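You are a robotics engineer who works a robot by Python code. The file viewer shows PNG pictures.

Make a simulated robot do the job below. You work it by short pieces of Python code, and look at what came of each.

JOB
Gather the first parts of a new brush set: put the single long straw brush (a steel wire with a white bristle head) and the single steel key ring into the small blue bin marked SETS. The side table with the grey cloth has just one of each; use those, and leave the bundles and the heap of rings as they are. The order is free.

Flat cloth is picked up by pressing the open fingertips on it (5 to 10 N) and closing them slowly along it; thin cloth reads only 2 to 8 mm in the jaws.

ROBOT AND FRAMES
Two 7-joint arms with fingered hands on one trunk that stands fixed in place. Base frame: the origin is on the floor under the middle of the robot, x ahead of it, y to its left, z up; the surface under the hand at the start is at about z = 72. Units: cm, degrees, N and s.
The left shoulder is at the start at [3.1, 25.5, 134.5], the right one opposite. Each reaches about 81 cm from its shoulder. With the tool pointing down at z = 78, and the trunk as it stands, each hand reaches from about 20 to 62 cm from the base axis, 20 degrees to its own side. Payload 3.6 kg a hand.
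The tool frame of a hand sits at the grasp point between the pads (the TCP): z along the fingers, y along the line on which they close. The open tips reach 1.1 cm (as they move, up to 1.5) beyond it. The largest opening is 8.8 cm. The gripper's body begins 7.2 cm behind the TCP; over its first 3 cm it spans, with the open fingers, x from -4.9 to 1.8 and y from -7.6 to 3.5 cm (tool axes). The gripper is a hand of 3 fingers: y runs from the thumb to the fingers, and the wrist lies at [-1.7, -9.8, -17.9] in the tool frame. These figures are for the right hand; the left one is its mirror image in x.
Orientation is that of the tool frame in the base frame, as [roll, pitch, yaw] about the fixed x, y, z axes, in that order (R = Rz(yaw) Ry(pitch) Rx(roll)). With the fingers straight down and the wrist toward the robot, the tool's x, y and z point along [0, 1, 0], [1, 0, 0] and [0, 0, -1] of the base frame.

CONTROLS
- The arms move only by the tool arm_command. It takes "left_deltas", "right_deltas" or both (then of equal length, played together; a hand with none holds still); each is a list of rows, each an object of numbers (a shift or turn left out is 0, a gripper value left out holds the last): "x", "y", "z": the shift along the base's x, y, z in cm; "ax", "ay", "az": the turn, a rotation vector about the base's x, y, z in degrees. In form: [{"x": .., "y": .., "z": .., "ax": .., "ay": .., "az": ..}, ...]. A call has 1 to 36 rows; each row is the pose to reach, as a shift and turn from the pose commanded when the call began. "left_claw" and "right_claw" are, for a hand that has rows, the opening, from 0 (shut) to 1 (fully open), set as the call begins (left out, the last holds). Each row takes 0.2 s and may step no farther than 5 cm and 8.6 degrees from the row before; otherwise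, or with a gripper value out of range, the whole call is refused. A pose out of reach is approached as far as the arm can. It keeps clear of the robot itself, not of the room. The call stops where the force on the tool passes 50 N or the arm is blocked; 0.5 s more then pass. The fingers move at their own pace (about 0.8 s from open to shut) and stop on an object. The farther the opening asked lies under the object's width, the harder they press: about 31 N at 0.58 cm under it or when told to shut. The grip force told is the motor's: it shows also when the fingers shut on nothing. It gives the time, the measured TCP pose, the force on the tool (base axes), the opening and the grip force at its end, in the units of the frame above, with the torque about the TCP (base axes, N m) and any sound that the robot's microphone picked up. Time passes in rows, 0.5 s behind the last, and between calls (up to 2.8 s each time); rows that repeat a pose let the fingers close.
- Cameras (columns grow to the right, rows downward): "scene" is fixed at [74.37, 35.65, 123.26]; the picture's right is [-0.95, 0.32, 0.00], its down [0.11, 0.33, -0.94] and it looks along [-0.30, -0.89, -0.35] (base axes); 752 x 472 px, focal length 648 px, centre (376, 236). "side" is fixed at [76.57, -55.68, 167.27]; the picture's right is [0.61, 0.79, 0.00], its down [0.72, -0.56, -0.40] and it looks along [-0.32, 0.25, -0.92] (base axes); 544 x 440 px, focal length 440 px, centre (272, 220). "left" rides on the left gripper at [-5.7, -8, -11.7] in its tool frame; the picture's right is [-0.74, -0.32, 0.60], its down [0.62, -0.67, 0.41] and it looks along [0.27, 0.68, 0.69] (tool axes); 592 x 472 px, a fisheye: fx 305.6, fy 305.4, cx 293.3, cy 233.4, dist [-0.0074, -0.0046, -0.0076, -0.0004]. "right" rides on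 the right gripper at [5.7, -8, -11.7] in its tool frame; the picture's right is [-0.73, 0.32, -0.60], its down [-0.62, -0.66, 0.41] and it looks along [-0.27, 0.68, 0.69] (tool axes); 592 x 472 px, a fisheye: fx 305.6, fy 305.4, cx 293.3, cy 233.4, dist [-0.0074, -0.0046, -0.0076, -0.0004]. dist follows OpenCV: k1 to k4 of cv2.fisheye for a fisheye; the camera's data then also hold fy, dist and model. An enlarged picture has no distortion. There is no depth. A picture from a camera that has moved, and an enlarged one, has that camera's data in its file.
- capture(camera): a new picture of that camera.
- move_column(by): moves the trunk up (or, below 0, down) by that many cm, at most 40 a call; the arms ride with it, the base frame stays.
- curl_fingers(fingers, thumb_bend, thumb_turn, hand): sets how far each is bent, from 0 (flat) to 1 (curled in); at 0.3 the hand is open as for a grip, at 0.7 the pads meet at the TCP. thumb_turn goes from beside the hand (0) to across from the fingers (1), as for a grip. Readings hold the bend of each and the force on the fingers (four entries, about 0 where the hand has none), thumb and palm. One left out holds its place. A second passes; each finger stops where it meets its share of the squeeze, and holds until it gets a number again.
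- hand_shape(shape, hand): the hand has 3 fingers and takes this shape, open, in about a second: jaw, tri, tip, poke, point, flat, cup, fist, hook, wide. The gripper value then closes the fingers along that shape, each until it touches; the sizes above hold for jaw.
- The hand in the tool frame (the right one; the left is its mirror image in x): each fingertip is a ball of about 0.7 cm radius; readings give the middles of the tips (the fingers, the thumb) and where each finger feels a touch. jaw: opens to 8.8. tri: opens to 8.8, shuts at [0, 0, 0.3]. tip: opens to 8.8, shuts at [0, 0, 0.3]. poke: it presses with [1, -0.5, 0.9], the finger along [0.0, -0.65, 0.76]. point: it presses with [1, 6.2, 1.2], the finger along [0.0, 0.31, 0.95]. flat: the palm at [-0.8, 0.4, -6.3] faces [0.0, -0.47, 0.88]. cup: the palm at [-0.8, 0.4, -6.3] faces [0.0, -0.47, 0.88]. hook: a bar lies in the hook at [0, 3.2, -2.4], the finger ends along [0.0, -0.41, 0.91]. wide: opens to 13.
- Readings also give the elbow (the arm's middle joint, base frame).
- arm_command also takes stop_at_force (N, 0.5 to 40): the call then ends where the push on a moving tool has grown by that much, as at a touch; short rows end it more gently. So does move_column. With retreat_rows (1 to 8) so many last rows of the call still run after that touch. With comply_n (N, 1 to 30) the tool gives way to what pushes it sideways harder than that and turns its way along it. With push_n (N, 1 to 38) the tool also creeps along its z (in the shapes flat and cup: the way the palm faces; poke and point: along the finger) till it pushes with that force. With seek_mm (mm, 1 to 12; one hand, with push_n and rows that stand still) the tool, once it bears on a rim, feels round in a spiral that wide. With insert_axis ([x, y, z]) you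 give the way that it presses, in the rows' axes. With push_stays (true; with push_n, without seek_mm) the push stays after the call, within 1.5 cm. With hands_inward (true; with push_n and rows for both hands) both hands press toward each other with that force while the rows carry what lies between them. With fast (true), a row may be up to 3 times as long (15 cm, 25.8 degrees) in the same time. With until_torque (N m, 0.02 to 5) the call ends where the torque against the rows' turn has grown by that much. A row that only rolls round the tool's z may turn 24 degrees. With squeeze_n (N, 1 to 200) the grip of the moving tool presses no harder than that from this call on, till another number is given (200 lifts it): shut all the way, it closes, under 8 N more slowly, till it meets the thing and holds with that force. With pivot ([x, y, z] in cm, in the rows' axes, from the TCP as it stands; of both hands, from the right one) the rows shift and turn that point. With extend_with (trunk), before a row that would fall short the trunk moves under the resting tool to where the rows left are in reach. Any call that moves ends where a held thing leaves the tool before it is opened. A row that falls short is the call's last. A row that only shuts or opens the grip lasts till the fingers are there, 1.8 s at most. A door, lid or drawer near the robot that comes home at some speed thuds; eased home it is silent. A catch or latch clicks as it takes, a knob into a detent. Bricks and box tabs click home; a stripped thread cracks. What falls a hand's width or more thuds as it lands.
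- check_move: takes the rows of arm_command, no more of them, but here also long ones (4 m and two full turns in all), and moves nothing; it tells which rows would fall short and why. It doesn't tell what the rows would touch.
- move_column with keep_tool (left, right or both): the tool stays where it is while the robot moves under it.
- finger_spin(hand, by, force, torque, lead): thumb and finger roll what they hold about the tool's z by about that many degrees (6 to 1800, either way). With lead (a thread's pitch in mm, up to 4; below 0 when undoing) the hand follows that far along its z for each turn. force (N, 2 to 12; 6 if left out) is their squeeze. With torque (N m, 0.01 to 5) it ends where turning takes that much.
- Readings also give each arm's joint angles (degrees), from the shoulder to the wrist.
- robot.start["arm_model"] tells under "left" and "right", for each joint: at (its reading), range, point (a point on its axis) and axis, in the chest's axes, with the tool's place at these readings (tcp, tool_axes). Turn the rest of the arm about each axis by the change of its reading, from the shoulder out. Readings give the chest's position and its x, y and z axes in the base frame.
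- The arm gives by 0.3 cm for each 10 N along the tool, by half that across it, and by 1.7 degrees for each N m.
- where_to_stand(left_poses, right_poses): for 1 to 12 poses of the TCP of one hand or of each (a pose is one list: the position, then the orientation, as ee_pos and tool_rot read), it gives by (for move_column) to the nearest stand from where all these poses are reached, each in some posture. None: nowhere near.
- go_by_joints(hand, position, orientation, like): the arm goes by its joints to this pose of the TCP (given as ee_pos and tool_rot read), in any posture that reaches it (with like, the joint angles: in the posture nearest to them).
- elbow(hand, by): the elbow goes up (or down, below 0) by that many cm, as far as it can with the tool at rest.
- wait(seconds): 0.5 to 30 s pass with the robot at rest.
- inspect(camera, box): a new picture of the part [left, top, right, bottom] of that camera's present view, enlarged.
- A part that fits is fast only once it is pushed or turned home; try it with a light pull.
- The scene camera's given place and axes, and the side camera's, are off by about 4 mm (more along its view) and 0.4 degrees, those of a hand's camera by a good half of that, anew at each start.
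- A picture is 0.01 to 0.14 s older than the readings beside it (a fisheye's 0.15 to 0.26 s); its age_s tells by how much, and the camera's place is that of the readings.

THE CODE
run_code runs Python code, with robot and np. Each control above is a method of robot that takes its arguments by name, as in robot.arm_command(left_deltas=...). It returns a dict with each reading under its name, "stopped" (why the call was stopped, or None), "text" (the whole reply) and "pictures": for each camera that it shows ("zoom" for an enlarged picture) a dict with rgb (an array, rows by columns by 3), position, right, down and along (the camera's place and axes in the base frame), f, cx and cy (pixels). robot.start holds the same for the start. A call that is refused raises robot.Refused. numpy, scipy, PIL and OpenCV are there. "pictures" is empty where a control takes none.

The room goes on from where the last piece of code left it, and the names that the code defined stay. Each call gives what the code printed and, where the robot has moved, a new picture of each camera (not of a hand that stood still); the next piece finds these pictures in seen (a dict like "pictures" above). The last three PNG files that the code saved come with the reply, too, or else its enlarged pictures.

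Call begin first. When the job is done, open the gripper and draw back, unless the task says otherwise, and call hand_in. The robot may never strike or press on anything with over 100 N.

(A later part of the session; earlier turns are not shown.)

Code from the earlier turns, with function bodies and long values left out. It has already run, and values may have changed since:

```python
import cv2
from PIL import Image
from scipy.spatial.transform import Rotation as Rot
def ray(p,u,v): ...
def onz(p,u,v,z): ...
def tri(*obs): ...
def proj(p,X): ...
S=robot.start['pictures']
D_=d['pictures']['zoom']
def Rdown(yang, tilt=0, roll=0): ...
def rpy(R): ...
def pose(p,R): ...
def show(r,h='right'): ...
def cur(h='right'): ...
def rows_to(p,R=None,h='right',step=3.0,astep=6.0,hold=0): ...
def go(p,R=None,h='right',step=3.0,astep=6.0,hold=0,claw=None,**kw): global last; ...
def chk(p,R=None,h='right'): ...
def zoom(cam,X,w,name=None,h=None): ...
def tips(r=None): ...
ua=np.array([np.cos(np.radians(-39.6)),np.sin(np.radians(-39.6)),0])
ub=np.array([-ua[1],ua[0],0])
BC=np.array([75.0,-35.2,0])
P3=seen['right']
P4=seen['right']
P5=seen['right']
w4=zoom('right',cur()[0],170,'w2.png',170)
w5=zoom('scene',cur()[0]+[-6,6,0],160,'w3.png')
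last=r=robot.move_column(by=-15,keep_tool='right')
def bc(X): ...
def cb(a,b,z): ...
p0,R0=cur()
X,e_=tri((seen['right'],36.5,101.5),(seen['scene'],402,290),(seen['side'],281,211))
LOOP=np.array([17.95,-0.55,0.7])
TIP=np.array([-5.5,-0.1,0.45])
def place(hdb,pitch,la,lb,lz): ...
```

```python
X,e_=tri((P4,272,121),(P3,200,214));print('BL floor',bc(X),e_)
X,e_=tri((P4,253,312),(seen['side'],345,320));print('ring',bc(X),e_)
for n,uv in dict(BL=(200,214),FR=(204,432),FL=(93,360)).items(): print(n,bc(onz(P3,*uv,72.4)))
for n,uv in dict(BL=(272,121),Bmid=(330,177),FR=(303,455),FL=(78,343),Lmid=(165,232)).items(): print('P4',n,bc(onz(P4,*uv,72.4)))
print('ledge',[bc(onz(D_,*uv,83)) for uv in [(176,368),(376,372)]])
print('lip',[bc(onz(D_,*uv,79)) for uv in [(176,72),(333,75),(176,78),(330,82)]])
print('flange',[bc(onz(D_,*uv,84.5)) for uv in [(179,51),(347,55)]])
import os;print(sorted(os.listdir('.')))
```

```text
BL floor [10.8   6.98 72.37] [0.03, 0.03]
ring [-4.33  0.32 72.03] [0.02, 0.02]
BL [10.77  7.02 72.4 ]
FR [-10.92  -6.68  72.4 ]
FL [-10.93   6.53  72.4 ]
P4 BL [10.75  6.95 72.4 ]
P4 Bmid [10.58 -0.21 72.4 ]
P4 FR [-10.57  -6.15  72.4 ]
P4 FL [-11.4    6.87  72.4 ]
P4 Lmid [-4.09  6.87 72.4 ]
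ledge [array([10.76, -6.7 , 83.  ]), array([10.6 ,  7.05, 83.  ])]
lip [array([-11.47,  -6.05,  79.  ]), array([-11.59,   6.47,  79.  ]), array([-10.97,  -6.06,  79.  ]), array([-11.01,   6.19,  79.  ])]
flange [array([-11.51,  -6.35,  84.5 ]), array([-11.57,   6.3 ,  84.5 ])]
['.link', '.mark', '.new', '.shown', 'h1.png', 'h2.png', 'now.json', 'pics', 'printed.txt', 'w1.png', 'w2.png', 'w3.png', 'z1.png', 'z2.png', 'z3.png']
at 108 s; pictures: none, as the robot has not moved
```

```python
def path(poses,**kw):
    global last
    p0,R0=cur()
    rows=[dict(zip(('x','y','z','ax','ay','az'),[float(v) for v in np.r_[p-p0,Rot.from_matrix(R@R0.T).as_rotvec(degrees=True)]])) for p,R in poses]
    t=robot.check_move(right_deltas=rows)['text']
    if not t.startswith('every row'): print(t);return None
    last=robot.arm_command(right_deltas=rows,**kw);return last
def lerp(A,B,n): return [place(*(np.array(A)+(np.array(B)-np.array(A))*i/n)) for i in range(1,n+1)]
def state():
    p,R=cur();print('tcp',bc(p),'loop',bc(p+R@LOOP),'tip',bc(p+R@TIP),'cam',bc(p+R@[5.7,-8,-11.7]))
S1=(-27,12,-9.3,5.0,88.0)
p,R=place(*S1);chk(p,R)
r=go(p,R,step=0.9,astep=1.5,hold=2);show(r);state()
v1=zoom('side',cb(0,0,84),180,'w1.png')
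v2=zoom('scene',cb(0,0,86),330,'w2.png')
```

```text
every row is in reach
right fingertips at the last pose, as now bent (base frame): [[78.8, -40.1, 91.9], [79.6, -41.9, 92.3], [77.2, -41.8, 92.1]]
stopped stopped in row 21 (right hand): the held thing left the tool; the commanded pose is now the measured one t 112.9
  ee_pos [76.9, -41.55, 92.07]
  tool_rot [-179.7, 10.5, 115.2]
  contact_force [0.4, -0.7, 0.1]
  moment [-0.05, 0.03, 0.01]
  finger_gap 0.0
  grip_force 4.6
  bend [0.71, 0.7, 1.0]
  finger forces [0.1, 0.0, 0.0, 0.0, 0.1, 0.0]
  fingertips [[0.99, 0.41, 0.43], [-0.97, 0.45, 0.42], [0.03, -0.67, 0.29]]
  joint angles [100.2, 31.4, -32.3, 44.0, 51.2, -81.9, -30.6]
  elbow [40.53, -40.48, 98.17]
  ["right joints allow a turn about the tool's z of: [110.0, -10.0]", 'trunk travel left (down, up): [-13.9, 61.8]', 'chest position: [11.69, 0.03, 99.59]', 'chest axes: [[0.9546, 0.0002, -0.298], [-0.0001, 1.0, 0.0006], [0.298, -0.0005, 0.9546]]', 'heard: thud', 'stopped in row 21 (right hand): the held thing left the tool; the commanded pose is now the measured one']
tcp [ 5.51 -3.68 92.07] loop [-10.58   3.28  88.11] tip [10.44 -6.11 92.63] cam [ -4.88  -7.57 102.58]
at 113 s; pictures: scene, right, side, w1.png, w2.png
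```

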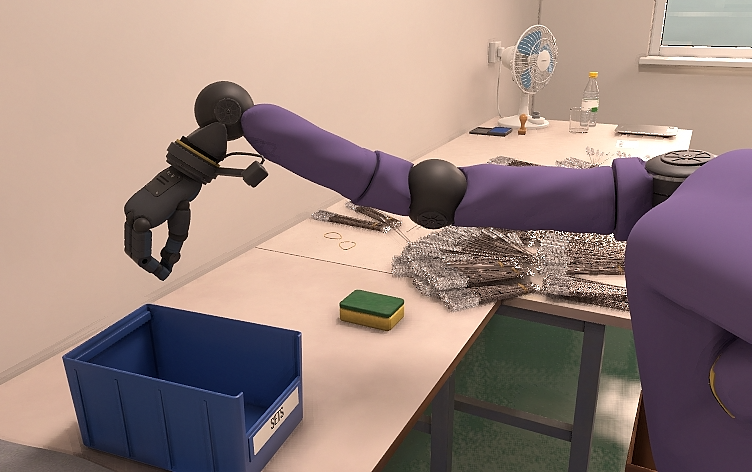

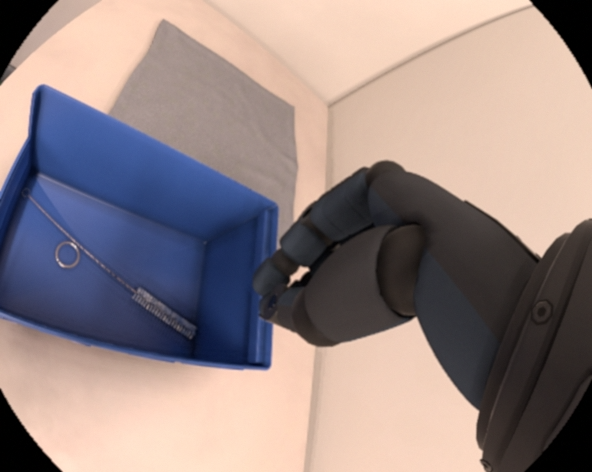

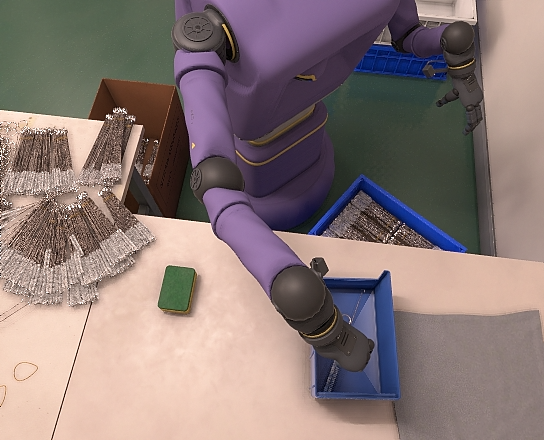

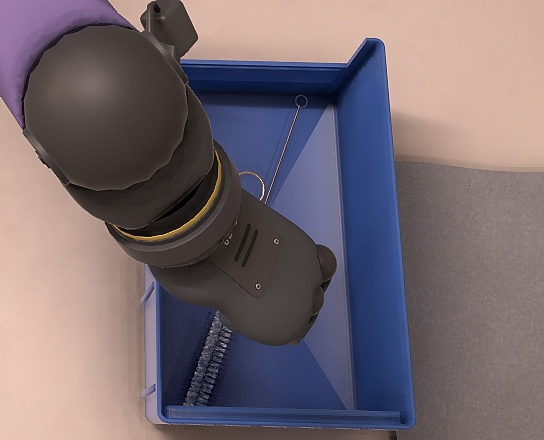

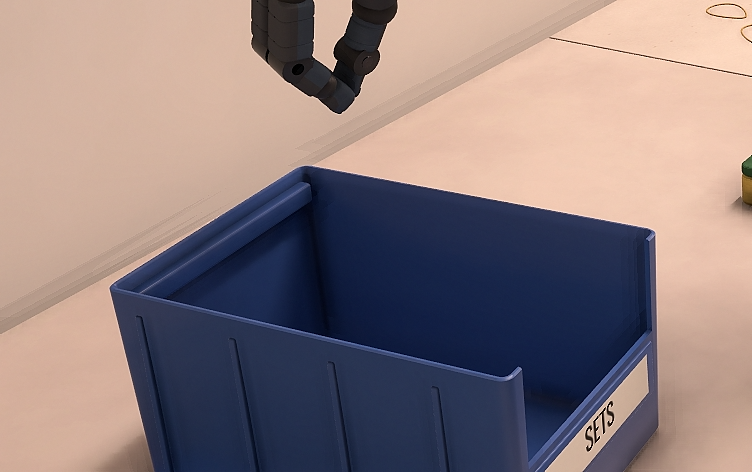

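```python
Q=seen['right']
u1=robot.inspect(camera='right',box=[0,150,230,380])['pictures']['zoom'];Image.fromarray(u1['rgb']).save('w1.png')
print('loop',bc(tri((Q,25,193),(v1,301,101))[0]),'ring',bc(onz(Q,67,255,72.4)),'tip',bc(onz(Q,194,333,73.0)))
p0,R0=cur()
r=go(p0+[-3,-1,4],step=1.5,claw=1.0,squeeze_n=200);show(r)
chk([52,-50,98],Rdown(0))
r=go([52,-50,98],Rdown(0),step=2,astep=3);show(r)
last=r=robot.move_column(by=15);show(r);show(r,'left')
u2=robot.inspect(camera='side',box=[290,250,420,420])['pictures']['zoom'];Image.fromarray(u2['rgb']).save('w2.png')
```

```text
loop [-11.19   4.76  70.61] ring [-4.42e+00 -1.00e-02  7.24e+01] tip [10.42 -4.18 73.  ]
stopped None t 115.0
  ee_pos [73.84, -42.64, 96.18]
  tool_rot [-179.8, 10.5, 115.1]
  contact_force [0.2, 0.4, -0.1]
  moment [-0.03, -0.02, 0.01]
  finger_gap 8.1
  grip_force 0.0
  bend [0.3, 0.36, 0.98]
  finger forces [0.2, 0.1, 0.1, 0.0, 0.1, 0.0]
  fingertips [[0.97, 5.18, 0.28], [-1.08, 5.19, 0.26], [0.03, -5.25, 0.11]]
  joint angles [101.0, 35.6, -30.7, 52.5, 52.6, -89.4, -27.7]
  elbow [39.69, -42.41, 98.69]
  ["right joints allow a turn about the tool's z of: [120.0, -20.0]", 'trunk travel left (down, up): [-13.9, 61.8]', 'chest position: [11.69, 0.05, 99.59]', 'chest axes: [[0.9546, 0.0002, -0.298], [-0.0001, 1.0, 0.0004], [0.298, -0.0004, 0.9546]]']
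every row is in reach
right fingertips at the last pose, as now bent (base frame): [[57.1, -48.8, 97.7], [57.1, -50.8, 97.7], [46.7, -49.8, 97.9]]
stopped None t 117.9
  ee_pos [51.83, -49.59, 98.1]
  tool_rot [-179.9, 0.2, 89.6]
  contact_force [-0.6, -1.6, 1.0]
  moment [0.0, -0.01, -0.01]
  finger_gap 8.14
  grip_force 0.0
  bend [0.3, 0.36, 0.97]
  finger forces [0.0, 0.0, 0.0, 0.1, 0.0, 0.0]
  fingertips [[0.97, 5.18, 0.28], [-1.08, 5.19, 0.26], [0.01, -5.08, 0.18]]
  joint angles [66.1, 75.2, -5.9, 103.3, 76.8, -99.3, 14.6]
  elbow [21.36, -55.51, 95.9]
  ["right joints allow a turn about the tool's z of: [50.0, -80.0]", 'trunk travel left (down, up): [-13.9, 61.8]', 'chest position: [11.73, -0.07, 99.58]', 'chest axes: [[0.9542, 0.0004, -0.2992], [-0.0001, 1.0, 0.0008], [0.2992, -0.0007, 0.9542]]']
stopped None t 120.3
  ee_pos [51.99, -49.77, 112.84]
  tool_rot [179.9, 0.1, 89.9]
  contact_force [-0.3, 0.1, 0.0]
  moment [-0.03, -0.02, 0.01]
  finger_gap 8.14
  grip_force 0.1
  bend [0.3, 0.36, 0.97]
  finger forces [0.0, 0.1, 0.1, 0.1, 0.0, 0.1]
  fingertips [[0.97, 5.18, 0.28], [-1.08, 5.19, 0.26], [0.01, -5.08, 0.18]]
  joint angles [70.6, 62.9, -15.6, 91.4, 65.2, -102.0, 8.4]
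  elbow [21.84, -52.89, 110.12]
  ['trunk travel left (down, up): [-28.9, 46.8]', 'chest position: [5.86, -0.11, 114.54]', 'chest axes: [[0.9896, 0.0001, -0.1437], [0.0, 1.0, 0.0008], [0.1437, -0.0008, 0.9896]]']
stopped None t 120.3
  ee_pos [50.14, 25.04, 87.77]
  tool_rot [-179.9, -0.1, 89.9]
  contact_force [0.0, -0.4, 0.4]
  moment [-0.03, 0.01, -0.03]
  finger_gap 8.76
  grip_force 0.0
  bend [0.3, 0.3, 0.97]
  finger forces [0.0, 0.1, 0.1, 0.1, 0.0, 0.0]
  fingertips [[-0.95, 5.07, 0.3], [0.99, 5.1, 0.22], [-0.02, -5.18, 0.14]]
  joint angles [27.0, 21.4, -11.4, 123.6, 16.3, -100.2, 21.1]
  elbow [19.26, 36.39, 87.6]
  ['trunk travel left (down, up): [-28.9, 46.8]', 'chest position: [5.86, -0.11, 114.54]', 'chest axes: [[0.9896, 0.0001, -0.1437], [0.0, 1.0, 0.0008], [0.1437, -0.0008, 0.9896]]']
at 120 s; pictures: scene, right, left, side, w1.png, w2.png
```

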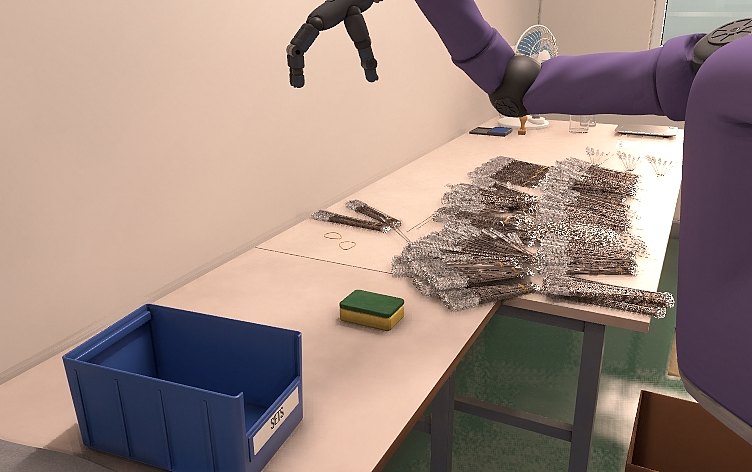

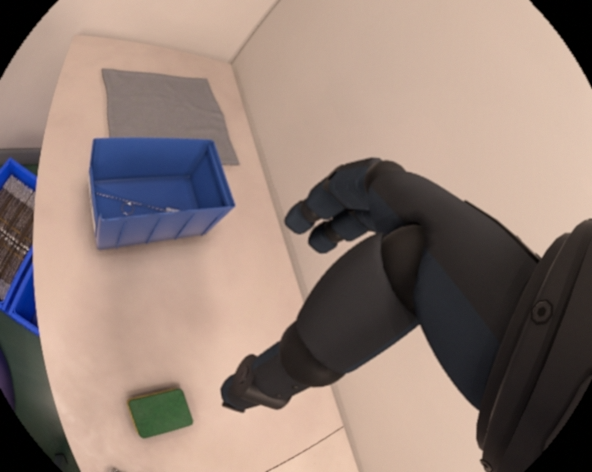

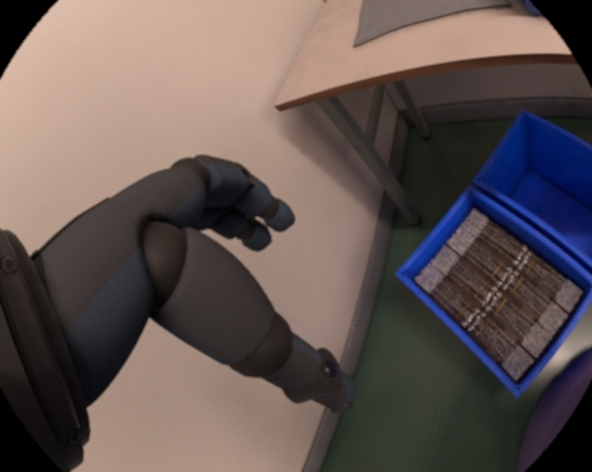

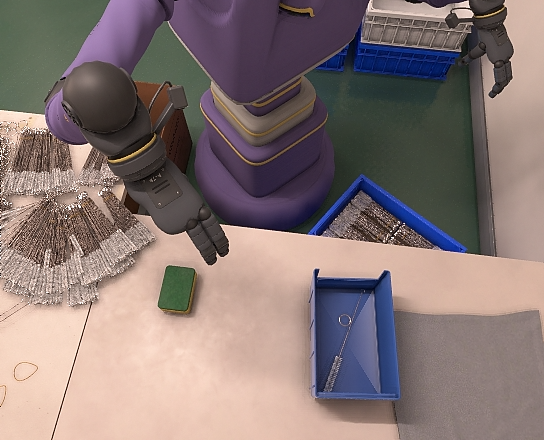

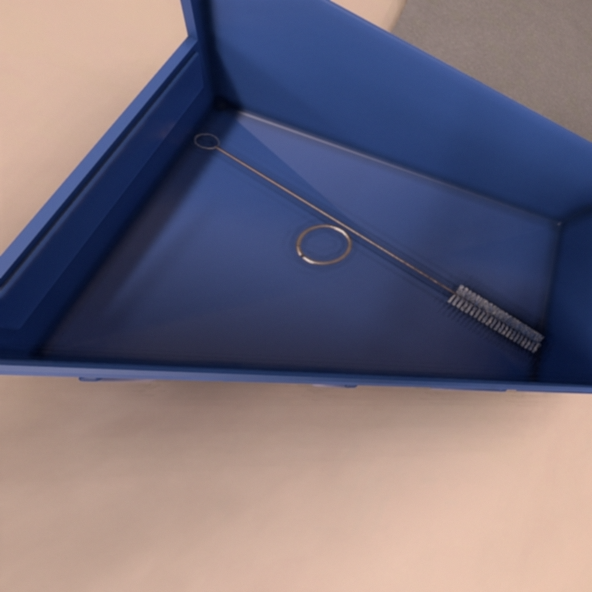

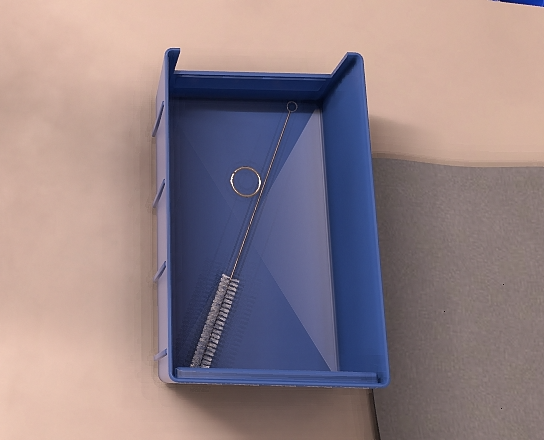

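```python
print('loop',bc(tri((u1,206,141),(u2,292,106))[0]),'head start',bc(tri((u1,453,293),(u2,232,277))[0]),'ring',bc(tri((u1,324,244),(u2,246,182))[0]))
print('sponge shift',onz(seen['side'],178,288,75.4)-onz(S['side'],178.5,293,75.4))
last=robot.wait(seconds=4)
u3=robot.inspect(camera='side',box=[290,250,420,420])['pictures']['zoom']
dd=cv2.GaussianBlur(np.abs(u3['rgb'].astype(np.float32)-u2['rgb']).mean(2),(5,5),0);print(dd.max(),dd.mean())
Image.fromarray(np.hstack([D_['rgb'],u3['rgb']])).save('w1.png')
```

```text
loop [-11.1    4.7   70.96] head start [ 3.4  -1.24 72.23] ring [-4.41  0.42 71.13]
sponge shift [-0.97786515  0.50924297  0.        ]
2.6822917 0.8353718
at 126 s; pictures: scene, side, w1.png
```

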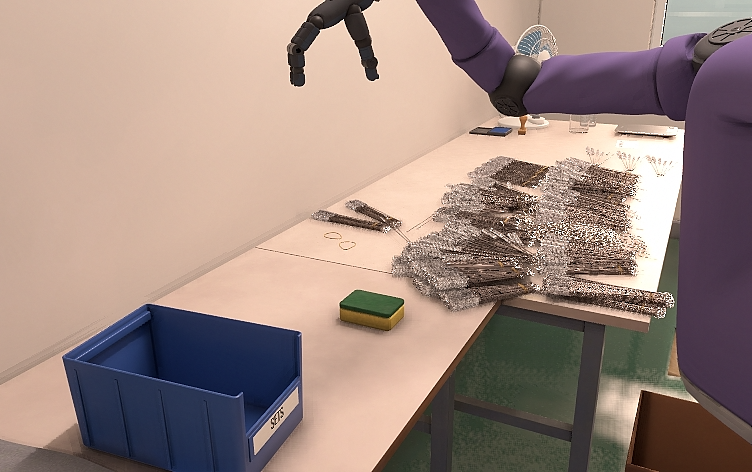

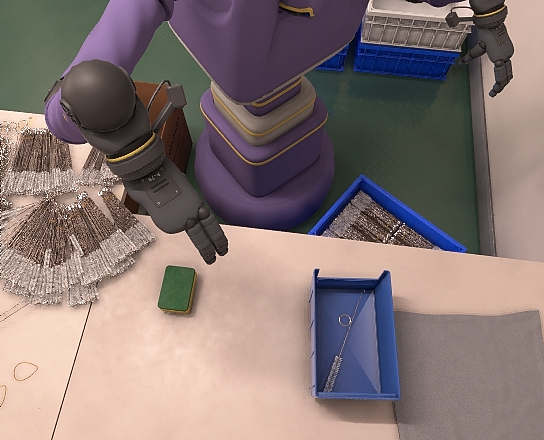

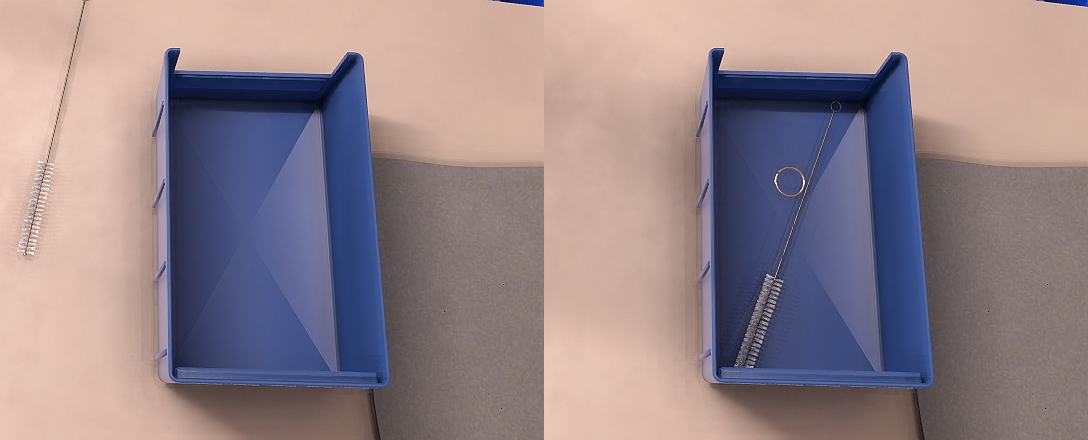

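Request:
hand_in()

```text
Handed in.
```

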